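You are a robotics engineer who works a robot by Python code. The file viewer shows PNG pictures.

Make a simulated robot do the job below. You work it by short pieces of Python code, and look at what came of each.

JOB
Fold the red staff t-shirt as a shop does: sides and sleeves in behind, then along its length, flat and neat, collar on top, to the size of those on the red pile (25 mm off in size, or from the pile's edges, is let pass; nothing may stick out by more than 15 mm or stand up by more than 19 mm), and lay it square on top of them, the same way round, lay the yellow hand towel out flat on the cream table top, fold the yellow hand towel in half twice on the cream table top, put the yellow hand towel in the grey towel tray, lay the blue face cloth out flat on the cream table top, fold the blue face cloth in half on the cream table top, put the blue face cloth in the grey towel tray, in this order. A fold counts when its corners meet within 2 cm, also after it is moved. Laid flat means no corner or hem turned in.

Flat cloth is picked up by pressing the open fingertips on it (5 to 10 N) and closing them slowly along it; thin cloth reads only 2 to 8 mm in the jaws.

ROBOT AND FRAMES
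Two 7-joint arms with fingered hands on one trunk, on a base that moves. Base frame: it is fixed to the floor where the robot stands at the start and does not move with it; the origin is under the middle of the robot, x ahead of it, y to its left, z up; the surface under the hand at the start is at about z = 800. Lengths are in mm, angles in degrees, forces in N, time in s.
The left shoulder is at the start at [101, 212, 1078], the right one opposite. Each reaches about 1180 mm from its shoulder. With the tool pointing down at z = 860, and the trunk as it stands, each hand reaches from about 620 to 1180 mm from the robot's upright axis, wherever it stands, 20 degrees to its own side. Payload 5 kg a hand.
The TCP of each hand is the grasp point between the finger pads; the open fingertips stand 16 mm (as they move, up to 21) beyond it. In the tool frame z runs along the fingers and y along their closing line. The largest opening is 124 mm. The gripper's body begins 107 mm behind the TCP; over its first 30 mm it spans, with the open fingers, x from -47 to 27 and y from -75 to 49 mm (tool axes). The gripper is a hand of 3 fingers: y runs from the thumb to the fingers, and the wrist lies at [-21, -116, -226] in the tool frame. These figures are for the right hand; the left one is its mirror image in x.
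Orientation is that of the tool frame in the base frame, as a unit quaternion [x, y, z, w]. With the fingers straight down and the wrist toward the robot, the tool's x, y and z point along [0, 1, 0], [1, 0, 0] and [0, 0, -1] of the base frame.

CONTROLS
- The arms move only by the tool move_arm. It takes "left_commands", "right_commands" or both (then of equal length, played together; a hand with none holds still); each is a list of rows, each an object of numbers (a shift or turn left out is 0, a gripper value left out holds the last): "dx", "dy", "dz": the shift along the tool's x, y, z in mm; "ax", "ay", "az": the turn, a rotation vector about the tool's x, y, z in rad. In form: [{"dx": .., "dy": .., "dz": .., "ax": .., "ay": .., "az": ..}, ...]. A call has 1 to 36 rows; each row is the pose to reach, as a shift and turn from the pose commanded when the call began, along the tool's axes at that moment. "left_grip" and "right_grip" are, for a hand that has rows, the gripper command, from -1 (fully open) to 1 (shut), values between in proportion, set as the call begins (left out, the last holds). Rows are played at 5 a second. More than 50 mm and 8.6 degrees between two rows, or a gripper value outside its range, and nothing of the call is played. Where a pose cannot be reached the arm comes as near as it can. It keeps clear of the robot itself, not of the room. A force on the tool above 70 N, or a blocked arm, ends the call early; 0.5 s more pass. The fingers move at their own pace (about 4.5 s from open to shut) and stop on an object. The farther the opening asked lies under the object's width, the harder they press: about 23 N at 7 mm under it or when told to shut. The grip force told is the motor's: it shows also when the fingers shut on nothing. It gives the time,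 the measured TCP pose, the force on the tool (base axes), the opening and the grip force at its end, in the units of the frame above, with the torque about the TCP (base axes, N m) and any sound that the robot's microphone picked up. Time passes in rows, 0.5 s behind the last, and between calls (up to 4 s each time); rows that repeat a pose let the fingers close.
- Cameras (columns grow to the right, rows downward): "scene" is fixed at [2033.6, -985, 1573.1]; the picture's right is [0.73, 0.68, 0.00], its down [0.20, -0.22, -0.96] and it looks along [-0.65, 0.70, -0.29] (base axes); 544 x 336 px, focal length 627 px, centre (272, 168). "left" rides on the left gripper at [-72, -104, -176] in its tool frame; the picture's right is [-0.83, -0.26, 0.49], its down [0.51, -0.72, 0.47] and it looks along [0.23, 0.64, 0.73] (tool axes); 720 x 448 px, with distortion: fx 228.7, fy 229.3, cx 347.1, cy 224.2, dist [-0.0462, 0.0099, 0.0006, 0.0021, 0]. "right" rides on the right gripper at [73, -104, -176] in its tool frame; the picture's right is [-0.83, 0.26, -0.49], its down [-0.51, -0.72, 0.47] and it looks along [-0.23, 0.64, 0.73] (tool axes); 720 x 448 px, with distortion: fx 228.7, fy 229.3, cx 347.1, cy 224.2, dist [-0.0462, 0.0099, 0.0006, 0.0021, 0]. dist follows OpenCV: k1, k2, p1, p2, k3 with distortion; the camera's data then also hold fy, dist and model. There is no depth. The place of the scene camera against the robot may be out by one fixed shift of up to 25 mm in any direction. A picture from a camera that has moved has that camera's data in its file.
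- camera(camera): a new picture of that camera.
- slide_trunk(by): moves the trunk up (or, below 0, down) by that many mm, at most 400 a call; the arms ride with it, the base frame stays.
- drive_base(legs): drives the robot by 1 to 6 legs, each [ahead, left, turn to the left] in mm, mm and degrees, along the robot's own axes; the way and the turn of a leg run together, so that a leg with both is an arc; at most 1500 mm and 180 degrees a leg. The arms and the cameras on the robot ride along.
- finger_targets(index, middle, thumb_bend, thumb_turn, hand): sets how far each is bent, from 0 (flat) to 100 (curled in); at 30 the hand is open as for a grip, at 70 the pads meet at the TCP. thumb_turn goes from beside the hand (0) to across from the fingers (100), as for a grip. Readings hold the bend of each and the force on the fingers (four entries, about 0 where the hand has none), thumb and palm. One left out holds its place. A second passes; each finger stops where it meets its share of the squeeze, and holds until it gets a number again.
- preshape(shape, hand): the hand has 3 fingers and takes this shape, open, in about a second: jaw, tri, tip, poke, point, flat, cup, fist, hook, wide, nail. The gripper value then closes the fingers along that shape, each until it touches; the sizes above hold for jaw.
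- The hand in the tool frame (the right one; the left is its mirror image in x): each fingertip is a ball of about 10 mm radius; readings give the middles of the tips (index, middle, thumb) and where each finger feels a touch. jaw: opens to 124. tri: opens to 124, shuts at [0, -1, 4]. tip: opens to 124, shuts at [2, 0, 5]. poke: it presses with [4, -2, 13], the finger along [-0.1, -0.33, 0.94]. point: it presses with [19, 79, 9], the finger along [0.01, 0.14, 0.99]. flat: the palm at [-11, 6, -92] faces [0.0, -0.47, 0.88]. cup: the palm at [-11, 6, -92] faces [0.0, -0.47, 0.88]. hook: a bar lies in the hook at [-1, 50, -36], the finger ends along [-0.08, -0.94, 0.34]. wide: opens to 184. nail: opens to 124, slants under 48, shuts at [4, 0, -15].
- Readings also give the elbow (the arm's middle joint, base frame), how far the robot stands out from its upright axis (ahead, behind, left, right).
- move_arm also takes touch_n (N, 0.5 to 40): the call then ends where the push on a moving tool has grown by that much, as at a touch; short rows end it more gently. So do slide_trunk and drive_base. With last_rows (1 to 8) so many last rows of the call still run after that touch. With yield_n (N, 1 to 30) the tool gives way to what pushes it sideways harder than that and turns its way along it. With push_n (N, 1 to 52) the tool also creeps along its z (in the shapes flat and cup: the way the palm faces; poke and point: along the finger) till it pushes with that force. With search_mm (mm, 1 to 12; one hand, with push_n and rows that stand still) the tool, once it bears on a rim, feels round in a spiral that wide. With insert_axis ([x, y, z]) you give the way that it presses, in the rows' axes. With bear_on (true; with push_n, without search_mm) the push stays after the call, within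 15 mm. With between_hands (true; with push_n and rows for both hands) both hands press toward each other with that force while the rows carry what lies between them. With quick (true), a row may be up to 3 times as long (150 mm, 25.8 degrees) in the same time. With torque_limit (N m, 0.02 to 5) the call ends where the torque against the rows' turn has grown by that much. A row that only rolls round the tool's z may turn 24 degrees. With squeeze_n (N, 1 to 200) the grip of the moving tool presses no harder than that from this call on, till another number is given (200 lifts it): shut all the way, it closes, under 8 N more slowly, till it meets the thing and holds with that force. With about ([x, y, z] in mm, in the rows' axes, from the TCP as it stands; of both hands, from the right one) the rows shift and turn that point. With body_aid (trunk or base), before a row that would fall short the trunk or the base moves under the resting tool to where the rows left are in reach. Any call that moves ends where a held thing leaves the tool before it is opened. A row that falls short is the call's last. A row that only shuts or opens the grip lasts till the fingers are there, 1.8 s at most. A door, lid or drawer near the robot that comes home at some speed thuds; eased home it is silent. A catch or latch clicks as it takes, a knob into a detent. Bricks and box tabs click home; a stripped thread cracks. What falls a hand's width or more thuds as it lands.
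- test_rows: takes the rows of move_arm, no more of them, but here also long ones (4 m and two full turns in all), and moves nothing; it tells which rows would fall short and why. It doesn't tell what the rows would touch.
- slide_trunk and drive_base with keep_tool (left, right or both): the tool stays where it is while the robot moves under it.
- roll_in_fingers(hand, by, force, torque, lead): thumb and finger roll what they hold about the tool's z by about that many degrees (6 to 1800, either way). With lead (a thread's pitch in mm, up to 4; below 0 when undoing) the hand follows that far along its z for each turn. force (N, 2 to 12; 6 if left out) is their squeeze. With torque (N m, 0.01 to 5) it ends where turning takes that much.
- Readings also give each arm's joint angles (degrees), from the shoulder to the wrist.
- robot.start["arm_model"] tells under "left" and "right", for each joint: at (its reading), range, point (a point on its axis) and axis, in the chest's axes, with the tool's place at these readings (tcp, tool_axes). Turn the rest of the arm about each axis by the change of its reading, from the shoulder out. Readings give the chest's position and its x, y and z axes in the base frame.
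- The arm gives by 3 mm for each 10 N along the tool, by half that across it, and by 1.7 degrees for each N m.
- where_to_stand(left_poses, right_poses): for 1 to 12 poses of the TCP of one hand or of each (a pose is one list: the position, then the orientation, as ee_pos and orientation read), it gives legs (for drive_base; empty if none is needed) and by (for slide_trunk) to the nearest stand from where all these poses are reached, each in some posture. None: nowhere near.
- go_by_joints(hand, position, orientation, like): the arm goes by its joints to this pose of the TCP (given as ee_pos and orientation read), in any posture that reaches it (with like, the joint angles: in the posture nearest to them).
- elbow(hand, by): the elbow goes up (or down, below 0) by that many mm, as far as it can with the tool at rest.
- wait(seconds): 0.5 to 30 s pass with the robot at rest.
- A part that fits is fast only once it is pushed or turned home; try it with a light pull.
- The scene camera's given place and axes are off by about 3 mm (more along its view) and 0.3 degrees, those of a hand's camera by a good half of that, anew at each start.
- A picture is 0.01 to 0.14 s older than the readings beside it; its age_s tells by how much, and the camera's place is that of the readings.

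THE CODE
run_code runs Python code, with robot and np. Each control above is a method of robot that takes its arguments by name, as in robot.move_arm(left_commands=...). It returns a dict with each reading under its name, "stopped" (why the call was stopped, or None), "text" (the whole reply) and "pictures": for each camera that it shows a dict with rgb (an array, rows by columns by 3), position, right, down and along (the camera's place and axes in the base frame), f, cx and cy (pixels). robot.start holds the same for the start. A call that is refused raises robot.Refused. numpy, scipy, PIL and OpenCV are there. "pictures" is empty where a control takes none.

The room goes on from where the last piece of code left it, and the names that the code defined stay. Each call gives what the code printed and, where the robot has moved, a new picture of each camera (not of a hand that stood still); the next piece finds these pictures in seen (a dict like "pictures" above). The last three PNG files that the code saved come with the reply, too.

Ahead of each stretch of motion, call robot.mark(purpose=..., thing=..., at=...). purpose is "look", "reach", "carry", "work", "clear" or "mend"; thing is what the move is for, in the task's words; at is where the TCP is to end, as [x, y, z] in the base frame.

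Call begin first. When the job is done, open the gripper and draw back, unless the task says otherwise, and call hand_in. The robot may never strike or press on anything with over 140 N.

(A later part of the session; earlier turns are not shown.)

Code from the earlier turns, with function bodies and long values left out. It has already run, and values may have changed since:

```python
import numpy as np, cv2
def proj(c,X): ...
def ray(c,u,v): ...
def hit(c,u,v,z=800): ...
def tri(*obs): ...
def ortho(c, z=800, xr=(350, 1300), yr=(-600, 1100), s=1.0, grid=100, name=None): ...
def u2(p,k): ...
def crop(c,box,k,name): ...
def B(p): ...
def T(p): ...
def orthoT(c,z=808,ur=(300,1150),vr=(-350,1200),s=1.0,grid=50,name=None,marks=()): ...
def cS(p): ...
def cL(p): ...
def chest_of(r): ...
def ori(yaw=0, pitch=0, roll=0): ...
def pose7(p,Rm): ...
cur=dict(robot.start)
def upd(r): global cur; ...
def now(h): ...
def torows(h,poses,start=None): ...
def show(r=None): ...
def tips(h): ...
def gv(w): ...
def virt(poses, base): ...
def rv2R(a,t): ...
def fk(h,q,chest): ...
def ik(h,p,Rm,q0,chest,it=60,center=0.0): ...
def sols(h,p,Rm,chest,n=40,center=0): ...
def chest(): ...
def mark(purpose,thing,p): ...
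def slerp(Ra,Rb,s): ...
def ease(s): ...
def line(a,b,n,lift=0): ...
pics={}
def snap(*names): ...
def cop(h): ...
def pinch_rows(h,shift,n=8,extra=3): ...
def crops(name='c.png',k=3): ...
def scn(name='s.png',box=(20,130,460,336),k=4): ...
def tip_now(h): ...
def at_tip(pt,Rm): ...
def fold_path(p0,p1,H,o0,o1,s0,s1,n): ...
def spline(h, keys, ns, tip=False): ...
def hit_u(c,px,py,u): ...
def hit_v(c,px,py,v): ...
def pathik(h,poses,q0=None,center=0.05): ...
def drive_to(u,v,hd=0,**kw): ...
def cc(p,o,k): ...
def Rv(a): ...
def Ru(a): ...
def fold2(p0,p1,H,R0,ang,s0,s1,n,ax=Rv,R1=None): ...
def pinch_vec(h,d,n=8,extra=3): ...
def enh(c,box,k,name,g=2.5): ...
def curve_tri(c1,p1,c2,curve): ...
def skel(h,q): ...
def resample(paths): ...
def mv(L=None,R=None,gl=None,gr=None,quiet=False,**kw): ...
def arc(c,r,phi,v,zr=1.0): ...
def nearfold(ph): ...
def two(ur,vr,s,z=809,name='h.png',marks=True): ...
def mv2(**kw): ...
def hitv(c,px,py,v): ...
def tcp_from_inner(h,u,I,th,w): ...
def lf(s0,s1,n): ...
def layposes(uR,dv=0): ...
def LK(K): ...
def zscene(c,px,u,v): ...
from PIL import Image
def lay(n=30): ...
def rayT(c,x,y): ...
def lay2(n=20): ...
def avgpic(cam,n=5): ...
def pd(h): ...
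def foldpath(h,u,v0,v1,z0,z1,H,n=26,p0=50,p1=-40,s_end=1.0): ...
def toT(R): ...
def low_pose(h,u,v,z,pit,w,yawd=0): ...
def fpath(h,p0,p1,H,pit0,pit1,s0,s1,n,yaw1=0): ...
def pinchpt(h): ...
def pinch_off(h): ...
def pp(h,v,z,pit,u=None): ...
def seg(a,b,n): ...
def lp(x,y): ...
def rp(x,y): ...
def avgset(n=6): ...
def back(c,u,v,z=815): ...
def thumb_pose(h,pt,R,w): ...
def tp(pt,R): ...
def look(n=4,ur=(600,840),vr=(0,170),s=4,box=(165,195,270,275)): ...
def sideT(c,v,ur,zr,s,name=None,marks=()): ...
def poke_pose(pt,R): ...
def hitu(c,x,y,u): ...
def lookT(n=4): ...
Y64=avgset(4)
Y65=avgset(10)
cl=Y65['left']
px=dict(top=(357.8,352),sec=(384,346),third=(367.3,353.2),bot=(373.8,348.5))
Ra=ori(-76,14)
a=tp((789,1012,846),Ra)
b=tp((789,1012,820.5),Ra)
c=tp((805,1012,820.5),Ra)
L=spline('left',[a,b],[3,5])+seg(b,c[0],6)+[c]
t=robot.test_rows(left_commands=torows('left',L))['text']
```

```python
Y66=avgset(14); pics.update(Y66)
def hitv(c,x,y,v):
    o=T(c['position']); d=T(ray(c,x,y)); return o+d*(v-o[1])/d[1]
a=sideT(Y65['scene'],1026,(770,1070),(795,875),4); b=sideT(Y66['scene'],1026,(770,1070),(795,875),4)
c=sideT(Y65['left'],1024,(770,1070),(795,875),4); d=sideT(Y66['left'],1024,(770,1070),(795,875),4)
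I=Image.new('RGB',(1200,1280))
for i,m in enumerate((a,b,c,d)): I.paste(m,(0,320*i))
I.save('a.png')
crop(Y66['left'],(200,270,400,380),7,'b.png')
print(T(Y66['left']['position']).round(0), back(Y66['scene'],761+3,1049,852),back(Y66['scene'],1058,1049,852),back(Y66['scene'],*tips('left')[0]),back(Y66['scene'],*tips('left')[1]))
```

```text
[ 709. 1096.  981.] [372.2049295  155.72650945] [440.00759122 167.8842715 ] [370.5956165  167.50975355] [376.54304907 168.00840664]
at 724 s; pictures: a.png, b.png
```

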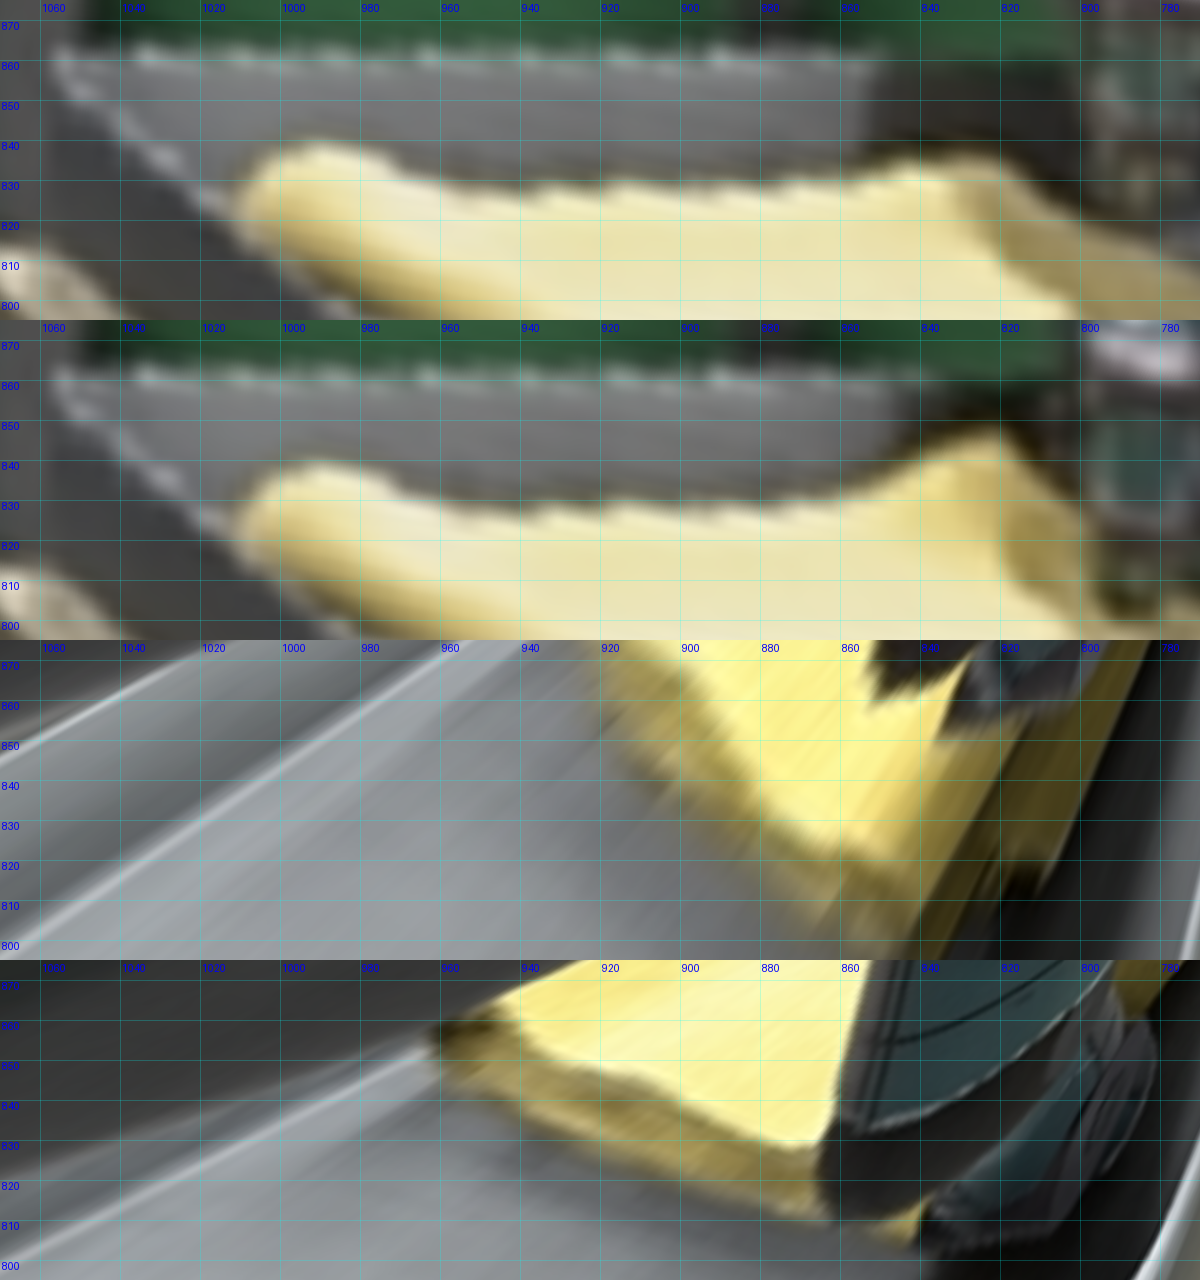

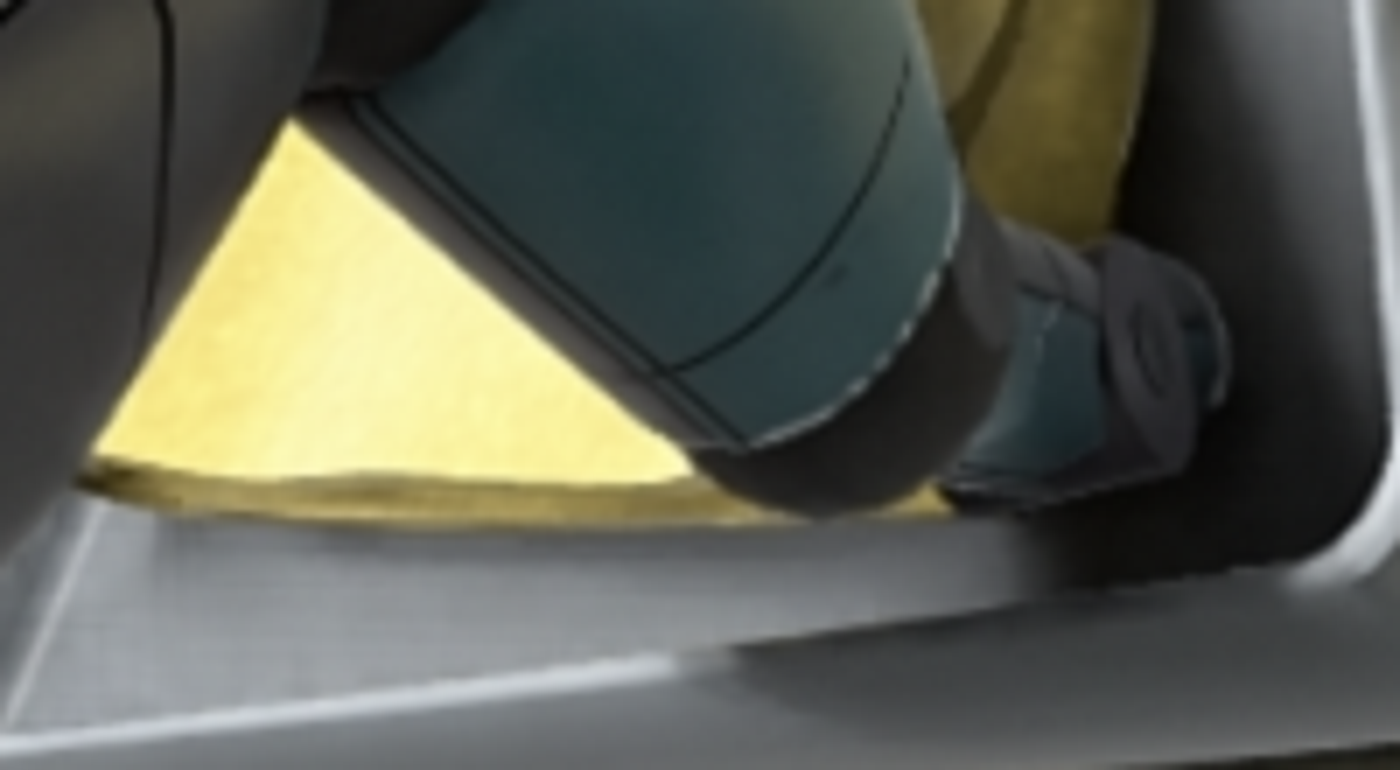

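```python
print(cur['left_fingertips'])
Lp=[]
for i in range(1,17):
    s=ease(i/16); Lp.append(tp((805,1013-9*s,820.5+1.5*s),ori(-76+70*s,14+6*s)))
Lp+= [Lp[-1]]*6
for yaw in (80,70,60,50):
    Rk=ori(yaw,3); pa=np.array([895,915,850.])
    Rr=spline('right',[(np.array([830,830,925.]),ori((82+yaw)/2,6)),(pa+[0,0,40],Rk),(pa,Rk)],[10,7,5])
    t=robot.test_rows(left_commands=torows('left',Lp+[Lp[-1]]),right_commands=torows('right',Rr+[(pa-[0,0,18],Rk)]))['text']; print(yaw,t[:260])
```

```text
[[-7.7, 40.7, 5.6], [16.2, 40.6, 5.1], [-0.5, -42.2, 4.6]]
80 right hand would fall short: row 14, 15, 16, 17, 18, 19, 20, 21, 22, 23 (row 14: joint 2 at its end (1 is at the shoulder); short by 8.0 mm and 0.0 degrees; the last pose is in reach with the trunk moved by -250.0 mm; with body_aid the robot looks for a place 
70 right hand would fall short: row 15, 16, 17, 18, 19, 20, 21, 22, 23 (row 15: joint 2 at its end (1 is at the shoulder); short by 11.0 mm and 1.0 degrees; the last pose is in reach with the trunk moved by -150.0 mm; with body_aid the robot looks for a place fro
60 right hand would fall short: row 16, 17, 18, 19, 20, 21, 22, 23 (row 16: joint 2 at its end (1 is at the shoulder); short by 12.0 mm and 1.0 degrees; the last pose is in reach with the trunk moved by -100.0 mm; with body_aid the robot looks for a place from wh
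50 right hand would fall short: row 17, 18, 19, 20, 21, 22, 23 (row 17: joint 2 at its end (1 is at the shoulder); short by 9.0 mm and 1.0 degrees; the last pose is in reach with the trunk moved by -50.0 mm; with body_aid the robot looks for a place from which th
at 724 s; pictures: scene
```

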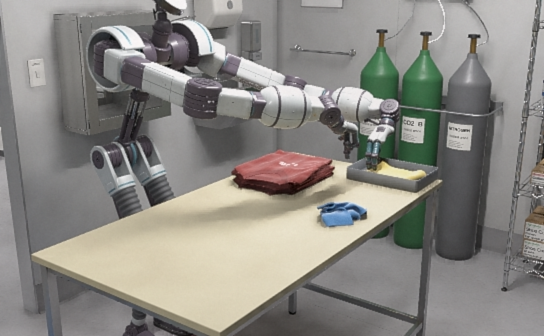

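```python
for pa in ([860,905,850.],[880,905,850.],[845,900,850.]):
  pa=np.array(pa)
  for yaw,pit,rol in ((75,8,0),(60,8,0),(60,8,-12),(60,8,12),(45,8,0),(60,18,0)):
    Rk=ori(yaw,pit,rol)
    Rr=spline('right',[(np.array([815,830,925.]),ori((82+yaw)/2,10)),(pa+[0,0,40],Rk),(pa,Rk)],[10,7,5])
    t=robot.test_rows(left_commands=torows('left',Lp+[Lp[-1]]),right_commands=torows('right',Rr+[(pa-[0,0,18],Rk)]))['text']; print(pa,yaw,pit,rol,t[:70])
```

```text
[860. 905. 850.] 75 8 0 right hand would fall short: row 23 (row 23: joint 2 at its end (1 is 
[860. 905. 850.] 60 8 0 every row is in reach
left fingertips at the last pose, as now bent (b
[860. 905. 850.] 60 8 -12 every row is in reach
left fingertips at the last pose, as now bent (b
[860. 905. 850.] 60 8 12 every row is in reach
left fingertips at the last pose, as now bent (b
[860. 905. 850.] 45 8 0 every row is in reach
left fingertips at the last pose, as now bent (b
[860. 905. 850.] 60 18 0 every row is in reach
left fingertips at the last pose, as now bent (b
[880. 905. 850.] 75 8 0 right hand would fall short: row 17, 18, 19, 20, 21, 22, 23 (row 17: j
[880. 905. 850.] 60 8 0 every row is in reach
left fingertips at the last pose, as now bent (b
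[880. 905. 850.] 60 8 -12 every row is in reach
left fingertips at the last pose, as now bent (b
[880. 905. 850.] 60 8 12 right hand would fall short: row 17, 18, 19, 20, 21, 22, 23 (row 17: j
[880. 905. 850.] 45 8 0 every row is in reach
left fingertips at the last pose, as now bent (b
[880. 905. 850.] 60 18 0 every row is in reach
left fingertips at the last pose, as now bent (b
[845. 900. 850.] 75 8 0 every row is in reach
left fingertips at the last pose, as now bent (b
[845. 900. 850.] 60 8 0 every row is in reach
left fingertips at the last pose, as now bent (b
[845. 900. 850.] 60 8 -12 every row is in reach
left fingertips at the last pose, as now bent (b
[845. 900. 850.] 60 8 12 every row is in reach
left fingertips at the last pose, as now bent (b
[845. 900. 850.] 45 8 0 every row is in reach
left fingertips at the last pose, as now bent (b
[845. 900. 850.] 60 18 0 every row is in reach
left fingertips at the last pose, as now bent (b
at 724 s; pictures: scene
```

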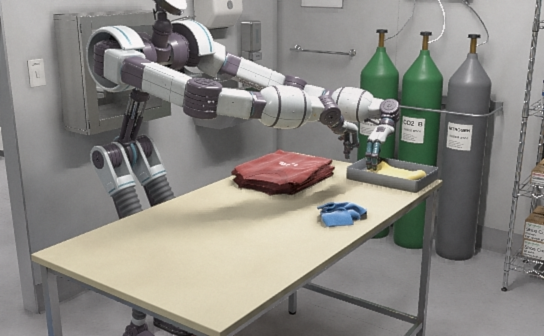

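```python
Lp=[]
for i in range(1,17):
    s=ease(i/16); Lp.append(tp((805,1013-9*s,820.5+1.5*s),ori(-76+74*s,14+6*s)))
Lp+= [Lp[-1]]*7
pa=np.array([873,903,852.]); Rk=ori(60,12)
mark('mend','yellow hand towel',pa)
r=upd(robot.preshape(shape='jaw',hand='right'))
Rr=spline('right',[(np.array([815,825,930.]),ori(71,11)),(pa+[0,0,42],Rk),(pa,Rk)],[10,8,5])
t=robot.test_rows(left_commands=torows('left',Lp),right_commands=torows('right',Rr))['text']; print(t[:70])
if t.startswith('every'):
    r=mv2(L=Lp,R=Rr,gr=gv(10))
    print(tips('left').round(0),cur['left_finger forces'],tips('right').round(0),cur['right_finger forces'])
    Y67=avgset(6); pics.update(Y67)
    crop(Y67['left'],(270,170,510,400),4,'a.png'); crop(Y67['right'],(200,130,420,350),4,'b.png'); crop(Y67['scene'],(330,130,450,210),8,'c.png')
```

```text
every row is in reach
left fingertips at the last pose, as now bent (b
t 730.0 stopped: None
  left [ 843.5 1003.1  840.6] F [0.4, -0.3, -0.7] w 61.9 g 0.0 q [55, 63, -41, 88, 42, -29, 30] elb [ 230. 1121. 1084.]
  right [874.  902.6 852.3] F [0.1, -0.2, 0.4] w 23.9 g 2.7 q [97, -14, -92, 37, 90, -30, -15] elb [ 520.  434. 1145.]
[[ 883.  994.  849.]
 [ 884. 1018.  850.]
 [ 805. 1004.  822.]] [0.0, 0.1, 0.0, 0.0, 0.0, 0.0] [[908. 957. 861.]
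 [894. 906. 850.]
 [871. 956. 910.]] [0.1, 0.0, 0.1, 0.0, 0.1, 0.0]
at 731 s; pictures: scene, right, left, a.png, b.png, c.png
```

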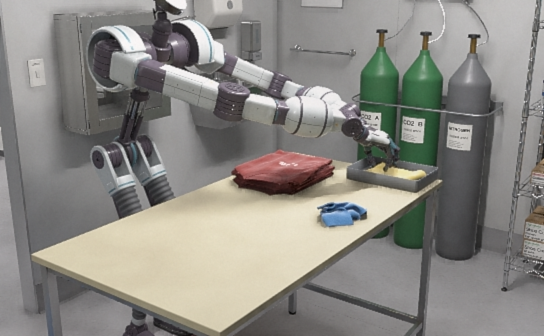

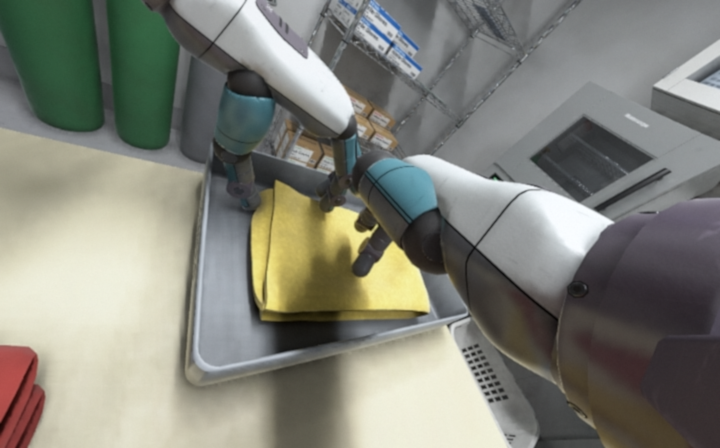

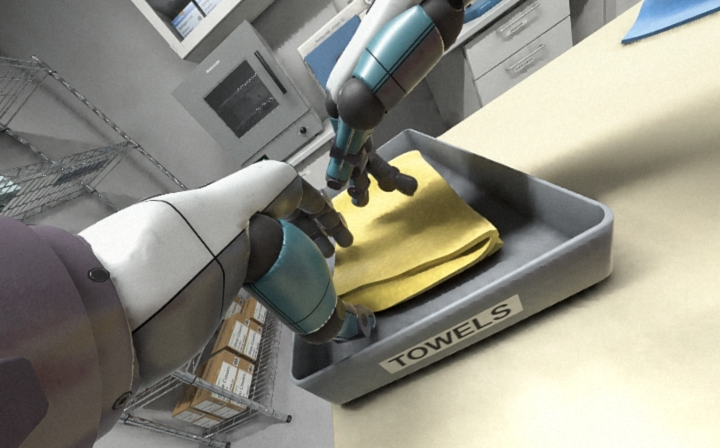

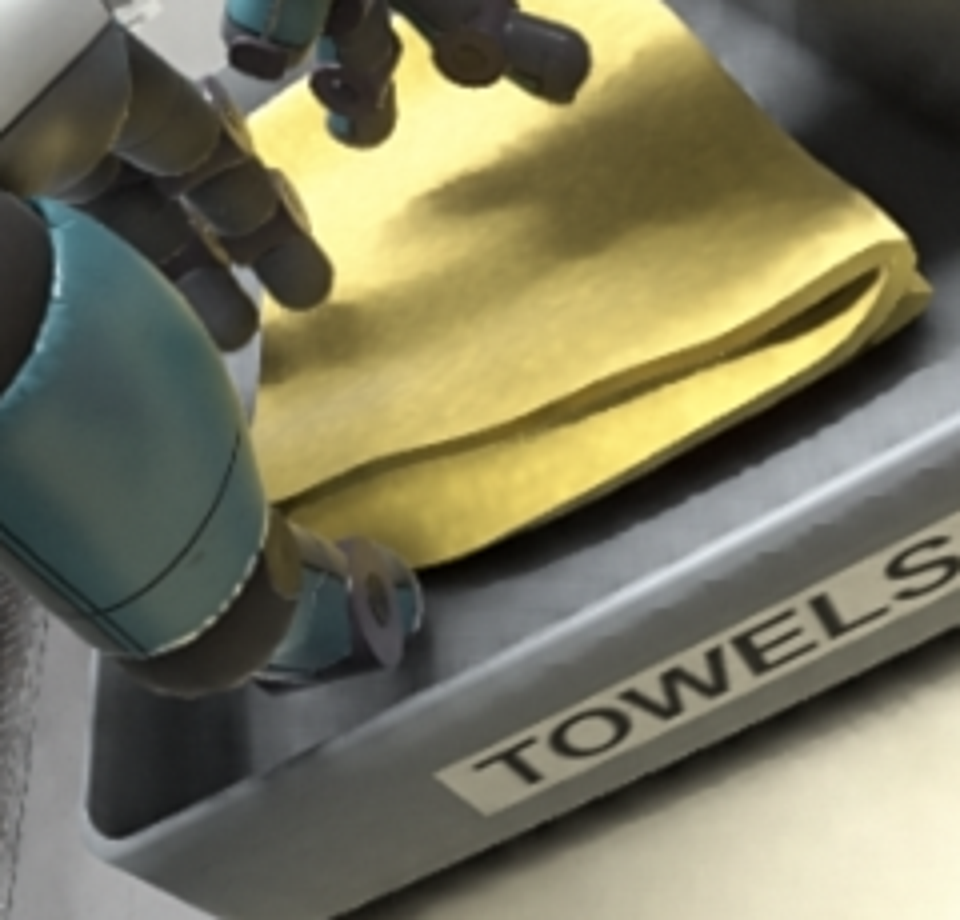

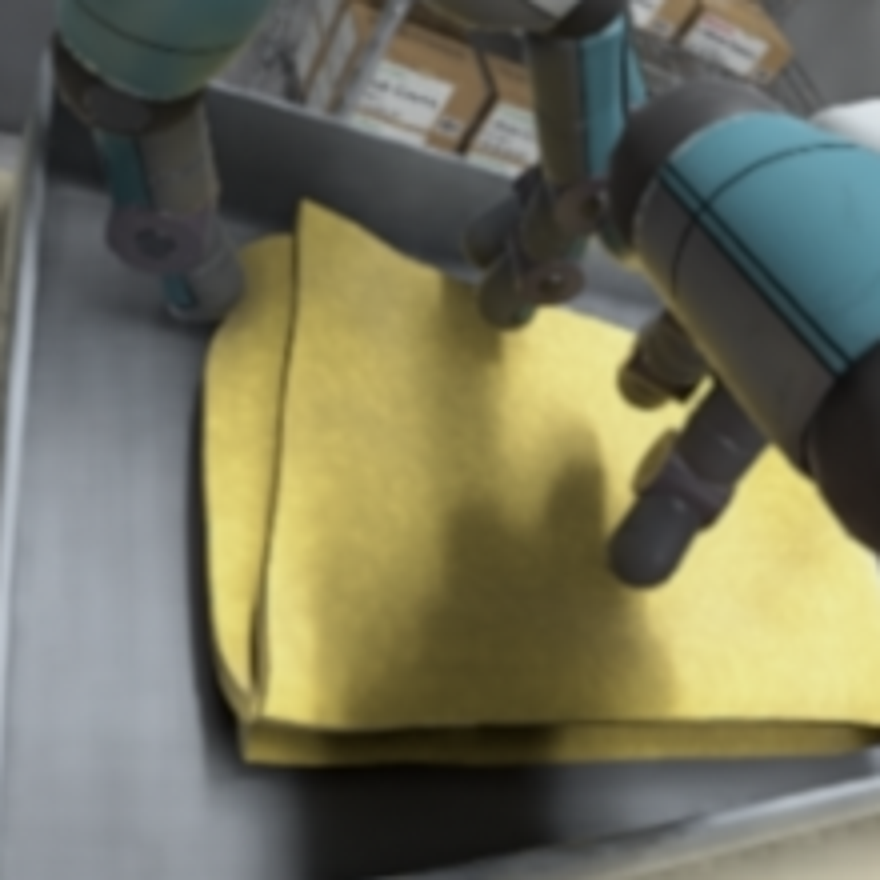

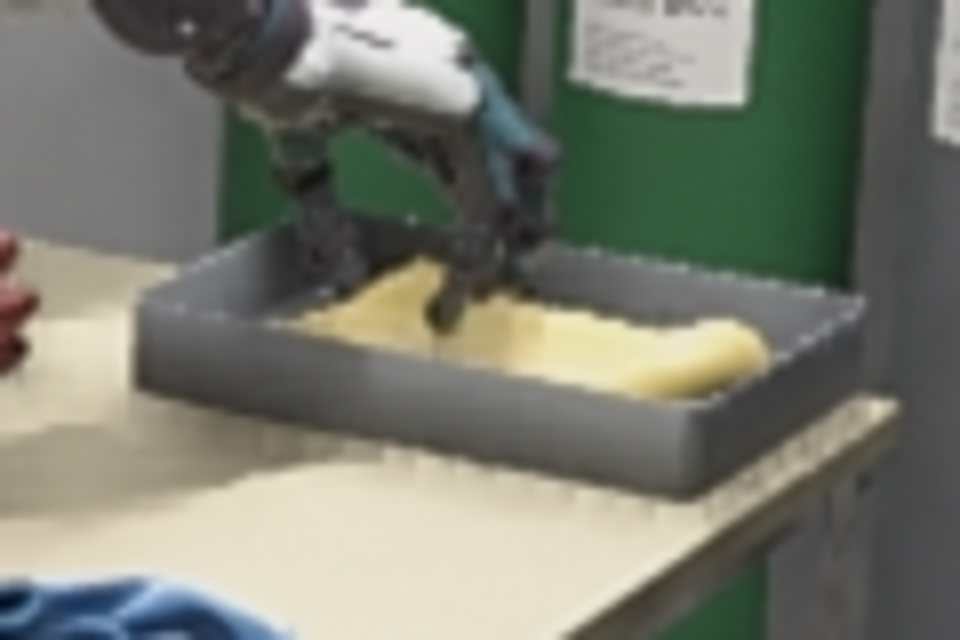

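```python
pR,RR=now('right')
mark('mend','yellow hand towel',pR+[0,0,-20])
r=mv(R=[(pR+np.array([0,0,-3.0*(i+1)]),RR) for i in range(8)],touch_n=1.5)
print(tips('right').round(0),cur['right_finger forces'])
def thumbL(pt,R,w): return (np.array(pt,float)-toT(R)@np.array([-0.5+(62-w)*0.02,-(w/2+11.2),4.6]),R)
t0=tips('left')[2]
Lp=[]
for i in range(1,9):
    w=max(30,62-5.5*i); s=min(1,i/6)
    Lp.append(thumbL(t0+np.array([1,1,4])*s,ori(-2,20+2*s),w))
r=mv2(L=Lp,gl=gv(30))
print(tips('left').round(0),cur['left_finger forces'])
Y68=avgset(6); pics.update(Y68)
crop(Y68['left'],(270,170,510,400),4,'a.png'); crop(Y68['right'],(200,130,420,350),4,'b.png')
```

```text
t 733.4 stopped: stopped in row 8 (right hand): the force on the tool changed by as much as was asked; the commanded pose now lies on the row's line, as far along as the tool got
  left [ 843.3 1003.   840.5] F [0.3, -0.4, -0.7] w 61.9 g 0.0 q [55, 63, -41, 88, 42, -29, 30] elb [ 230. 1121. 1084.]
  right [873.2 902.6 830.7] F [-0.4, -0.7, 1.3] w 19.8 g 0.1 q [95, -15, -91, 34, 91, -30, -18] elb [ 512.  443. 1131.]
!! stopped in row 8 (right hand): the force on the tool changed by as much as was asked; the commanded pose now lies on the row's line, as far along as the tool got []
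[[902. 949. 837.]
 [893. 907. 830.]
 [872. 958. 885.]] [0.1, 0.0, 0.1, 0.1, 0.1, 0.0]
t 735.6 stopped: None
  left [ 828.9 1004.4  840.8] F [0.7, -0.2, -0.6] w 29.4 g 0.0 q [51, 64, -38, 91, 37, -27, 34] elb [ 212. 1127. 1083.]
  right [873.  902.7 830.5] F [0.2, 0.1, 1.8] w 1.1 g 0.1 q [95, -15, -91, 34, 91, -30, -19] elb [ 513.  444. 1131.]
[[ 853.  996.  845.]
 [ 853. 1019.  846.]
 [ 806. 1006.  827.]] [0.0, 0.0, 0.0, 0.1, 0.0, 0.0]
at 737 s; pictures: scene, right, left, a.png, b.png
```

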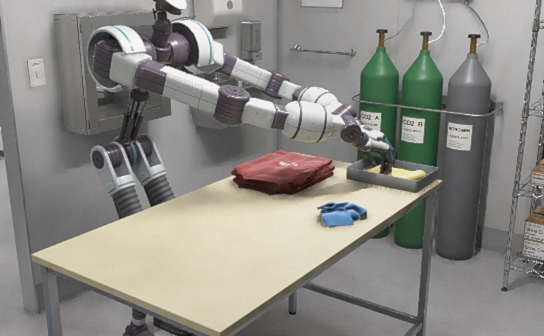

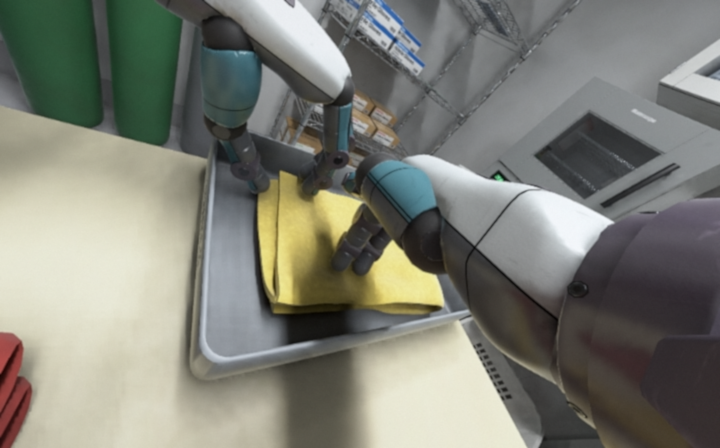

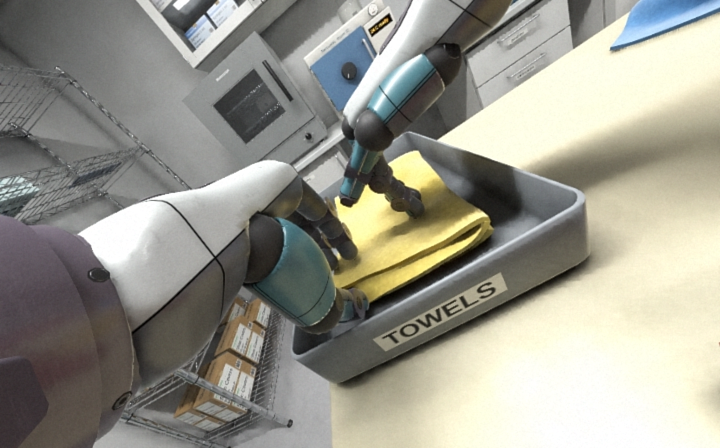

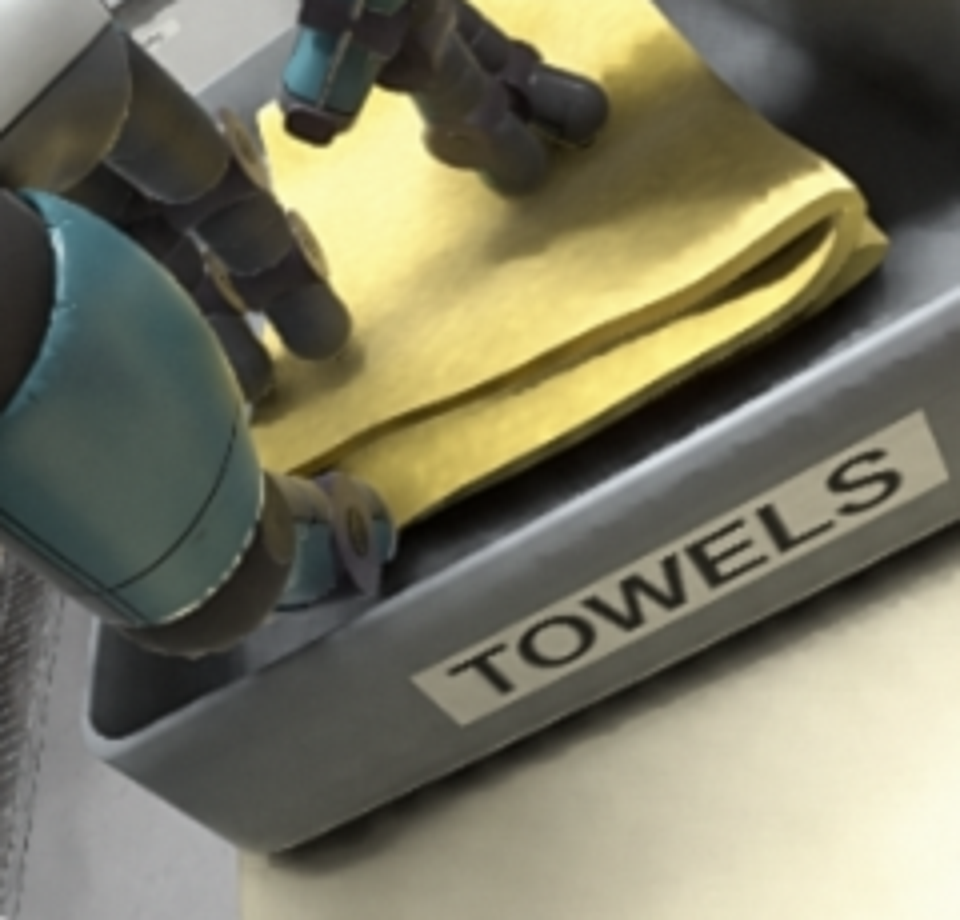

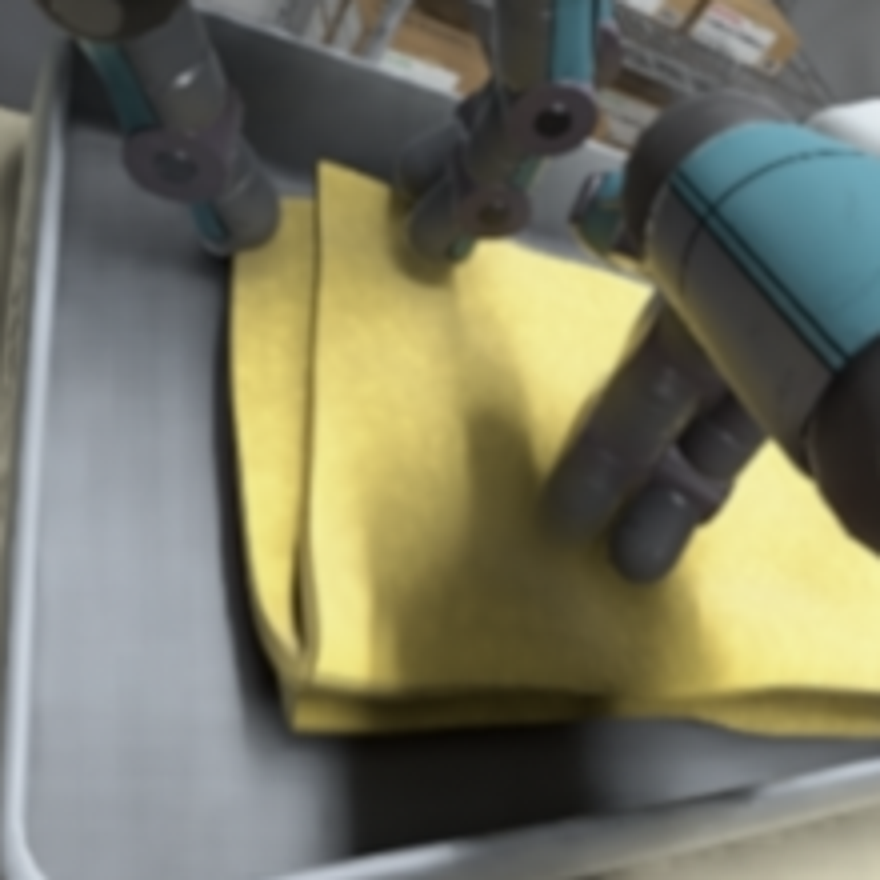

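```python
r=upd(robot.camera(camera='right'))
print(cur['right_fingertips'],cur['right_bend'],cur['right_shape'],cur['right_gripper_width'],cur['right_finger forces'],cur['right_contact_force'])
print(tips('right').round(0))
Y68=avgset(8); pics.update(Y68)
r=upd(robot.camera(camera='right')); print(cur['right_fingertips'])
crop(Y68['right'],(235,150,345,250),9,'b.png')
orthoT(Y68['right'],822,(770,1040),(850,1060),4,name='h.png',marks=list(tips('left'))+list(tips('right')))
orthoT(Y67['right'],822,(770,1040),(850,1060),4,name='g.png')
print(T(Y68['right']['position']).round(0))
```

```text
[[1.1, 32.1, 5.4], [-15.2, 12.3, 5.0], [30.7, 56.7, -43.6]] [54.0, 68.0, 91.0, 0.0] jaw 1.1 [0.0, 0.0, 0.1, 0.0, 0.0, 0.1] [0.2, 0.1, 1.8]
[[888. 931. 832.]
 [893. 906. 828.]
 [870. 958. 885.]]
[[1.1, 32.1, 5.4], [-15.2, 12.3, 5.0], [30.7, 56.7, -43.6]]
[742. 819. 982.]
at 740 s; pictures: b.png, h.png, g.png
```

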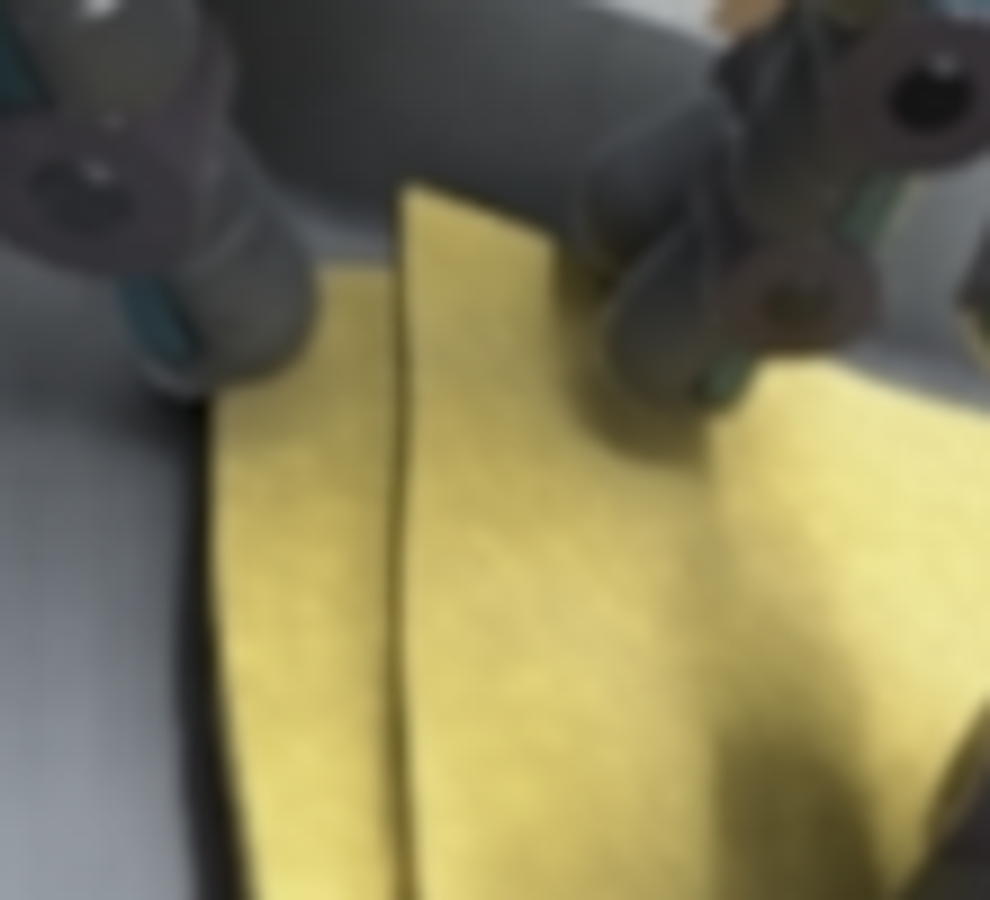

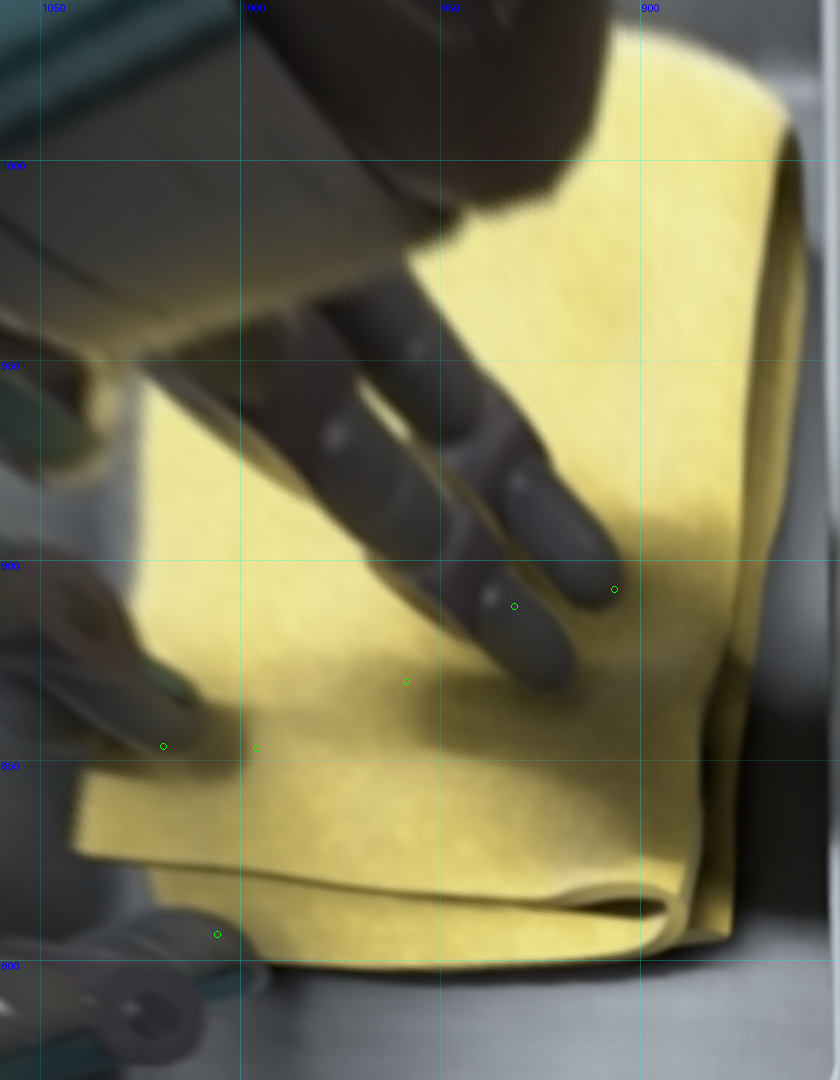

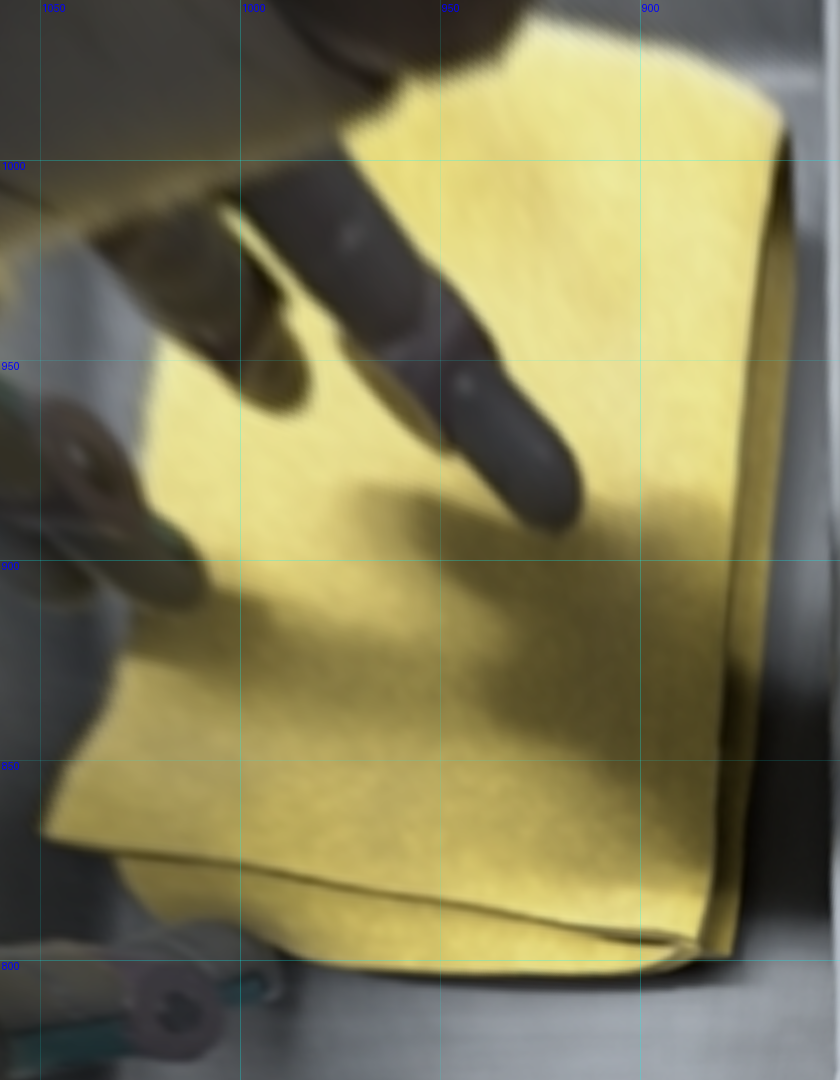

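```python
def midL(pt,R):
    off=np.array(cur['left_fingertips'][1]); return (np.array(pt,float)-toT(R)@off,R)
Rb=ori(-2,2)
a=midL((852,1017,845),ori(-2,8)); b=midL((852,1017,836.5),Rb); c=midL((839,1016,836),Rb)
L=spline('left',[a,b],[4,4])+seg(b,c[0],6)+[c,c]
t=robot.test_rows(left_commands=torows('left',L))['text']; print(t[:70])
if t.startswith('every'):
    mark('mend','yellow hand towel',c[0])
    r=mv2(L=L)
    print(tips('left').round(0),cur['left_finger forces'],cur['left_mean force'])
    Y69=avgset(6); pics.update(Y69)
    crop(Y69['left'],(270,170,510,400),4,'a.png'); crop(Y69['right'],(235,150,345,250),9,'b.png')
    orthoT(Y69['right'],822,(770,1040),(850,1060),4,name='h.png',marks=list(tips('left')))
```

```text
every row is in reach
left fingertips at the last pose, as now bent (b
t 745.9 stopped: None
  left [ 814.4 1000.9  839.7] F [0.9, -0.2, 0.0] w 30.0 g 0.0 q [64, 62, -46, 86, 58, -48, 19] elb [ 260. 1118. 1104.]
  right [872.9 902.6 830.7] F [-0.7, -0.2, 2.2] w 0.0 g 0.1 q [95, -15, -91, 34, 91, -30, -19] elb [ 513.  443. 1131.]
[[ 838.  992.  835.]
 [ 839. 1016.  836.]
 [ 788. 1002.  834.]] [0.0, 0.2, 0.0, 0.0, 0.0, 0.1] [0.8, -0.22, -0.02]
at 747 s; pictures: scene, left, a.png, b.png, h.png
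```

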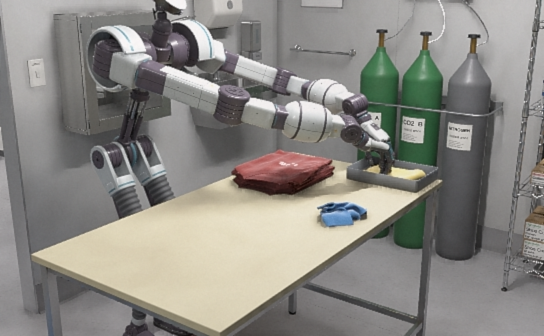

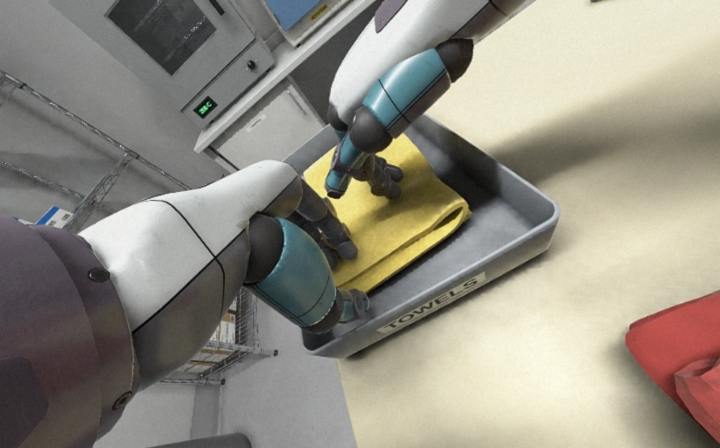

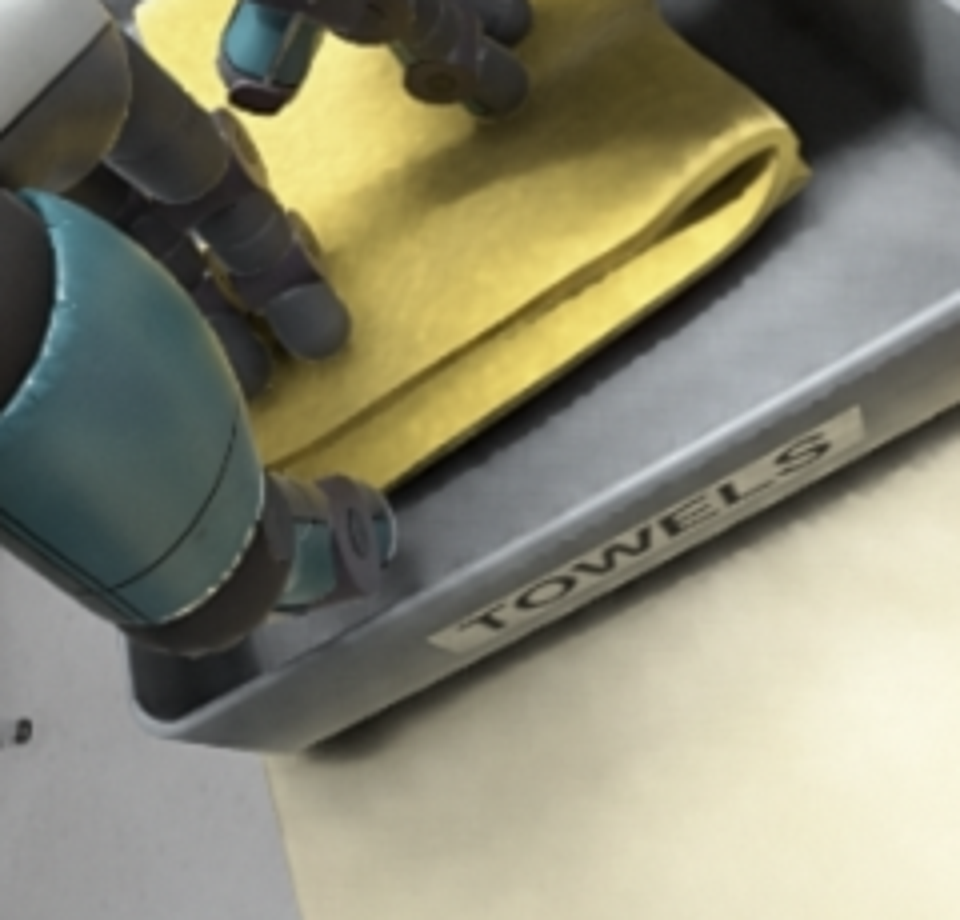

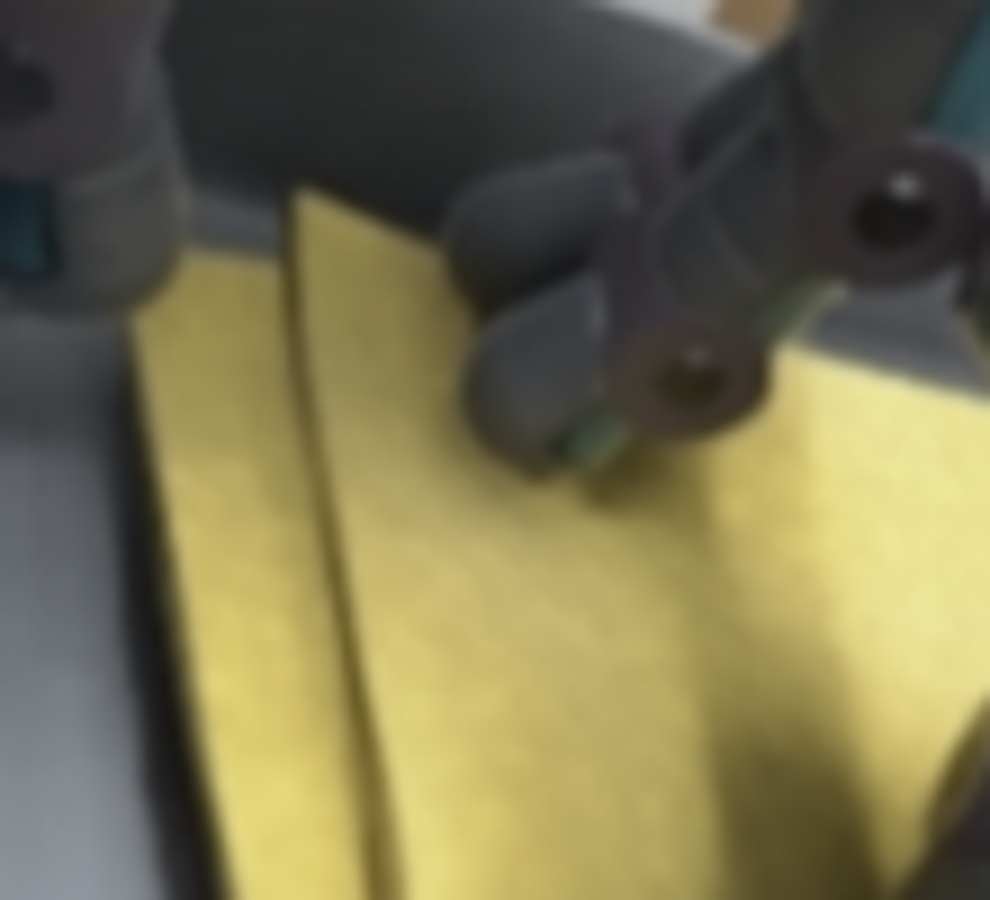

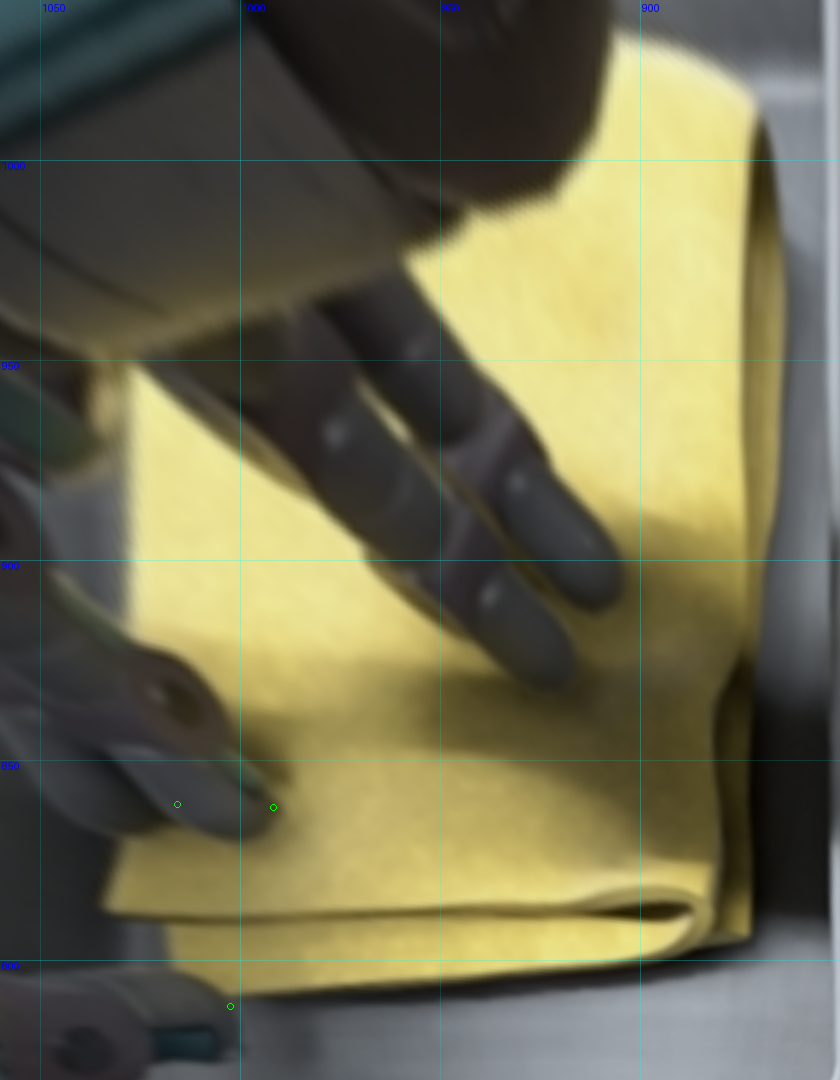

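```python
pL,RL=now('left'); pR,RR=now('right')
Rr=spline('right',[(pR+[0,0,20],RR),(pR+[-10,-15,70],RR),(np.array([835,770,950.]),ori(62,12)),(np.array([835,765,952.]),ori(62,12))],[3,4,8,9])
Ra=ori(-76,6)
hov=tp((792,1000,868),Ra)
L=spline('left',[(pL+[0,0,-2],RL),(pL+[0,0,-2],RL),(pL+[2,0,32],ori(-6,3)),hov],[2,3,5,14])
t=robot.test_rows(left_commands=torows('left',L),right_commands=torows('right',Rr))['text']; print(t[:200])
if t.startswith('every'):
    mark('clear','yellow hand towel',hov[0])
    r=mv2(L=L,R=Rr)
    Y70=avgset(8); pics.update(Y70)
    print(cur['right_bend'],cur['right_fingertips'])
    crop(Y70['left'],(290,170,530,400),4,'a.png'); crop(Y70['right'],(200,110,420,330),4,'b.png'); crop(Y70['scene'],(330,130,450,210),8,'c.png')
```

```text
every row is in reach
left fingertips at the last pose, as now bent (base frame): [[670.0, 1042.0, 872.0], [693.0, 1050.0, 872.0], [660.0, 1091.0, 868.0]]
right fingertips at the last pose, as now ben
t 754.3 stopped: None
  left [797.7 975.5 874.2] F [0.1, 0.1, -0.7] w 31.0 g 0.1 q [75, 52, -43, 60, 105, -82, -80] elb [ 345. 1069. 1100.]
  right [835.4 765.9 951.7] F [0.1, -0.1, 0.2] w 0.0 g 0.0 q [104, 10, -91, 74, 78, -36, 5] elb [ 556.  235. 1196.]
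[64.0, 67.0, 100.0, 0.0] [[1.6, 13.6, 6.7], [-16.1, 15.3, 4.2], [28.2, 56.0, -47.4]]
at 756 s; pictures: scene, right, left, a.png, b.png, c.png
```

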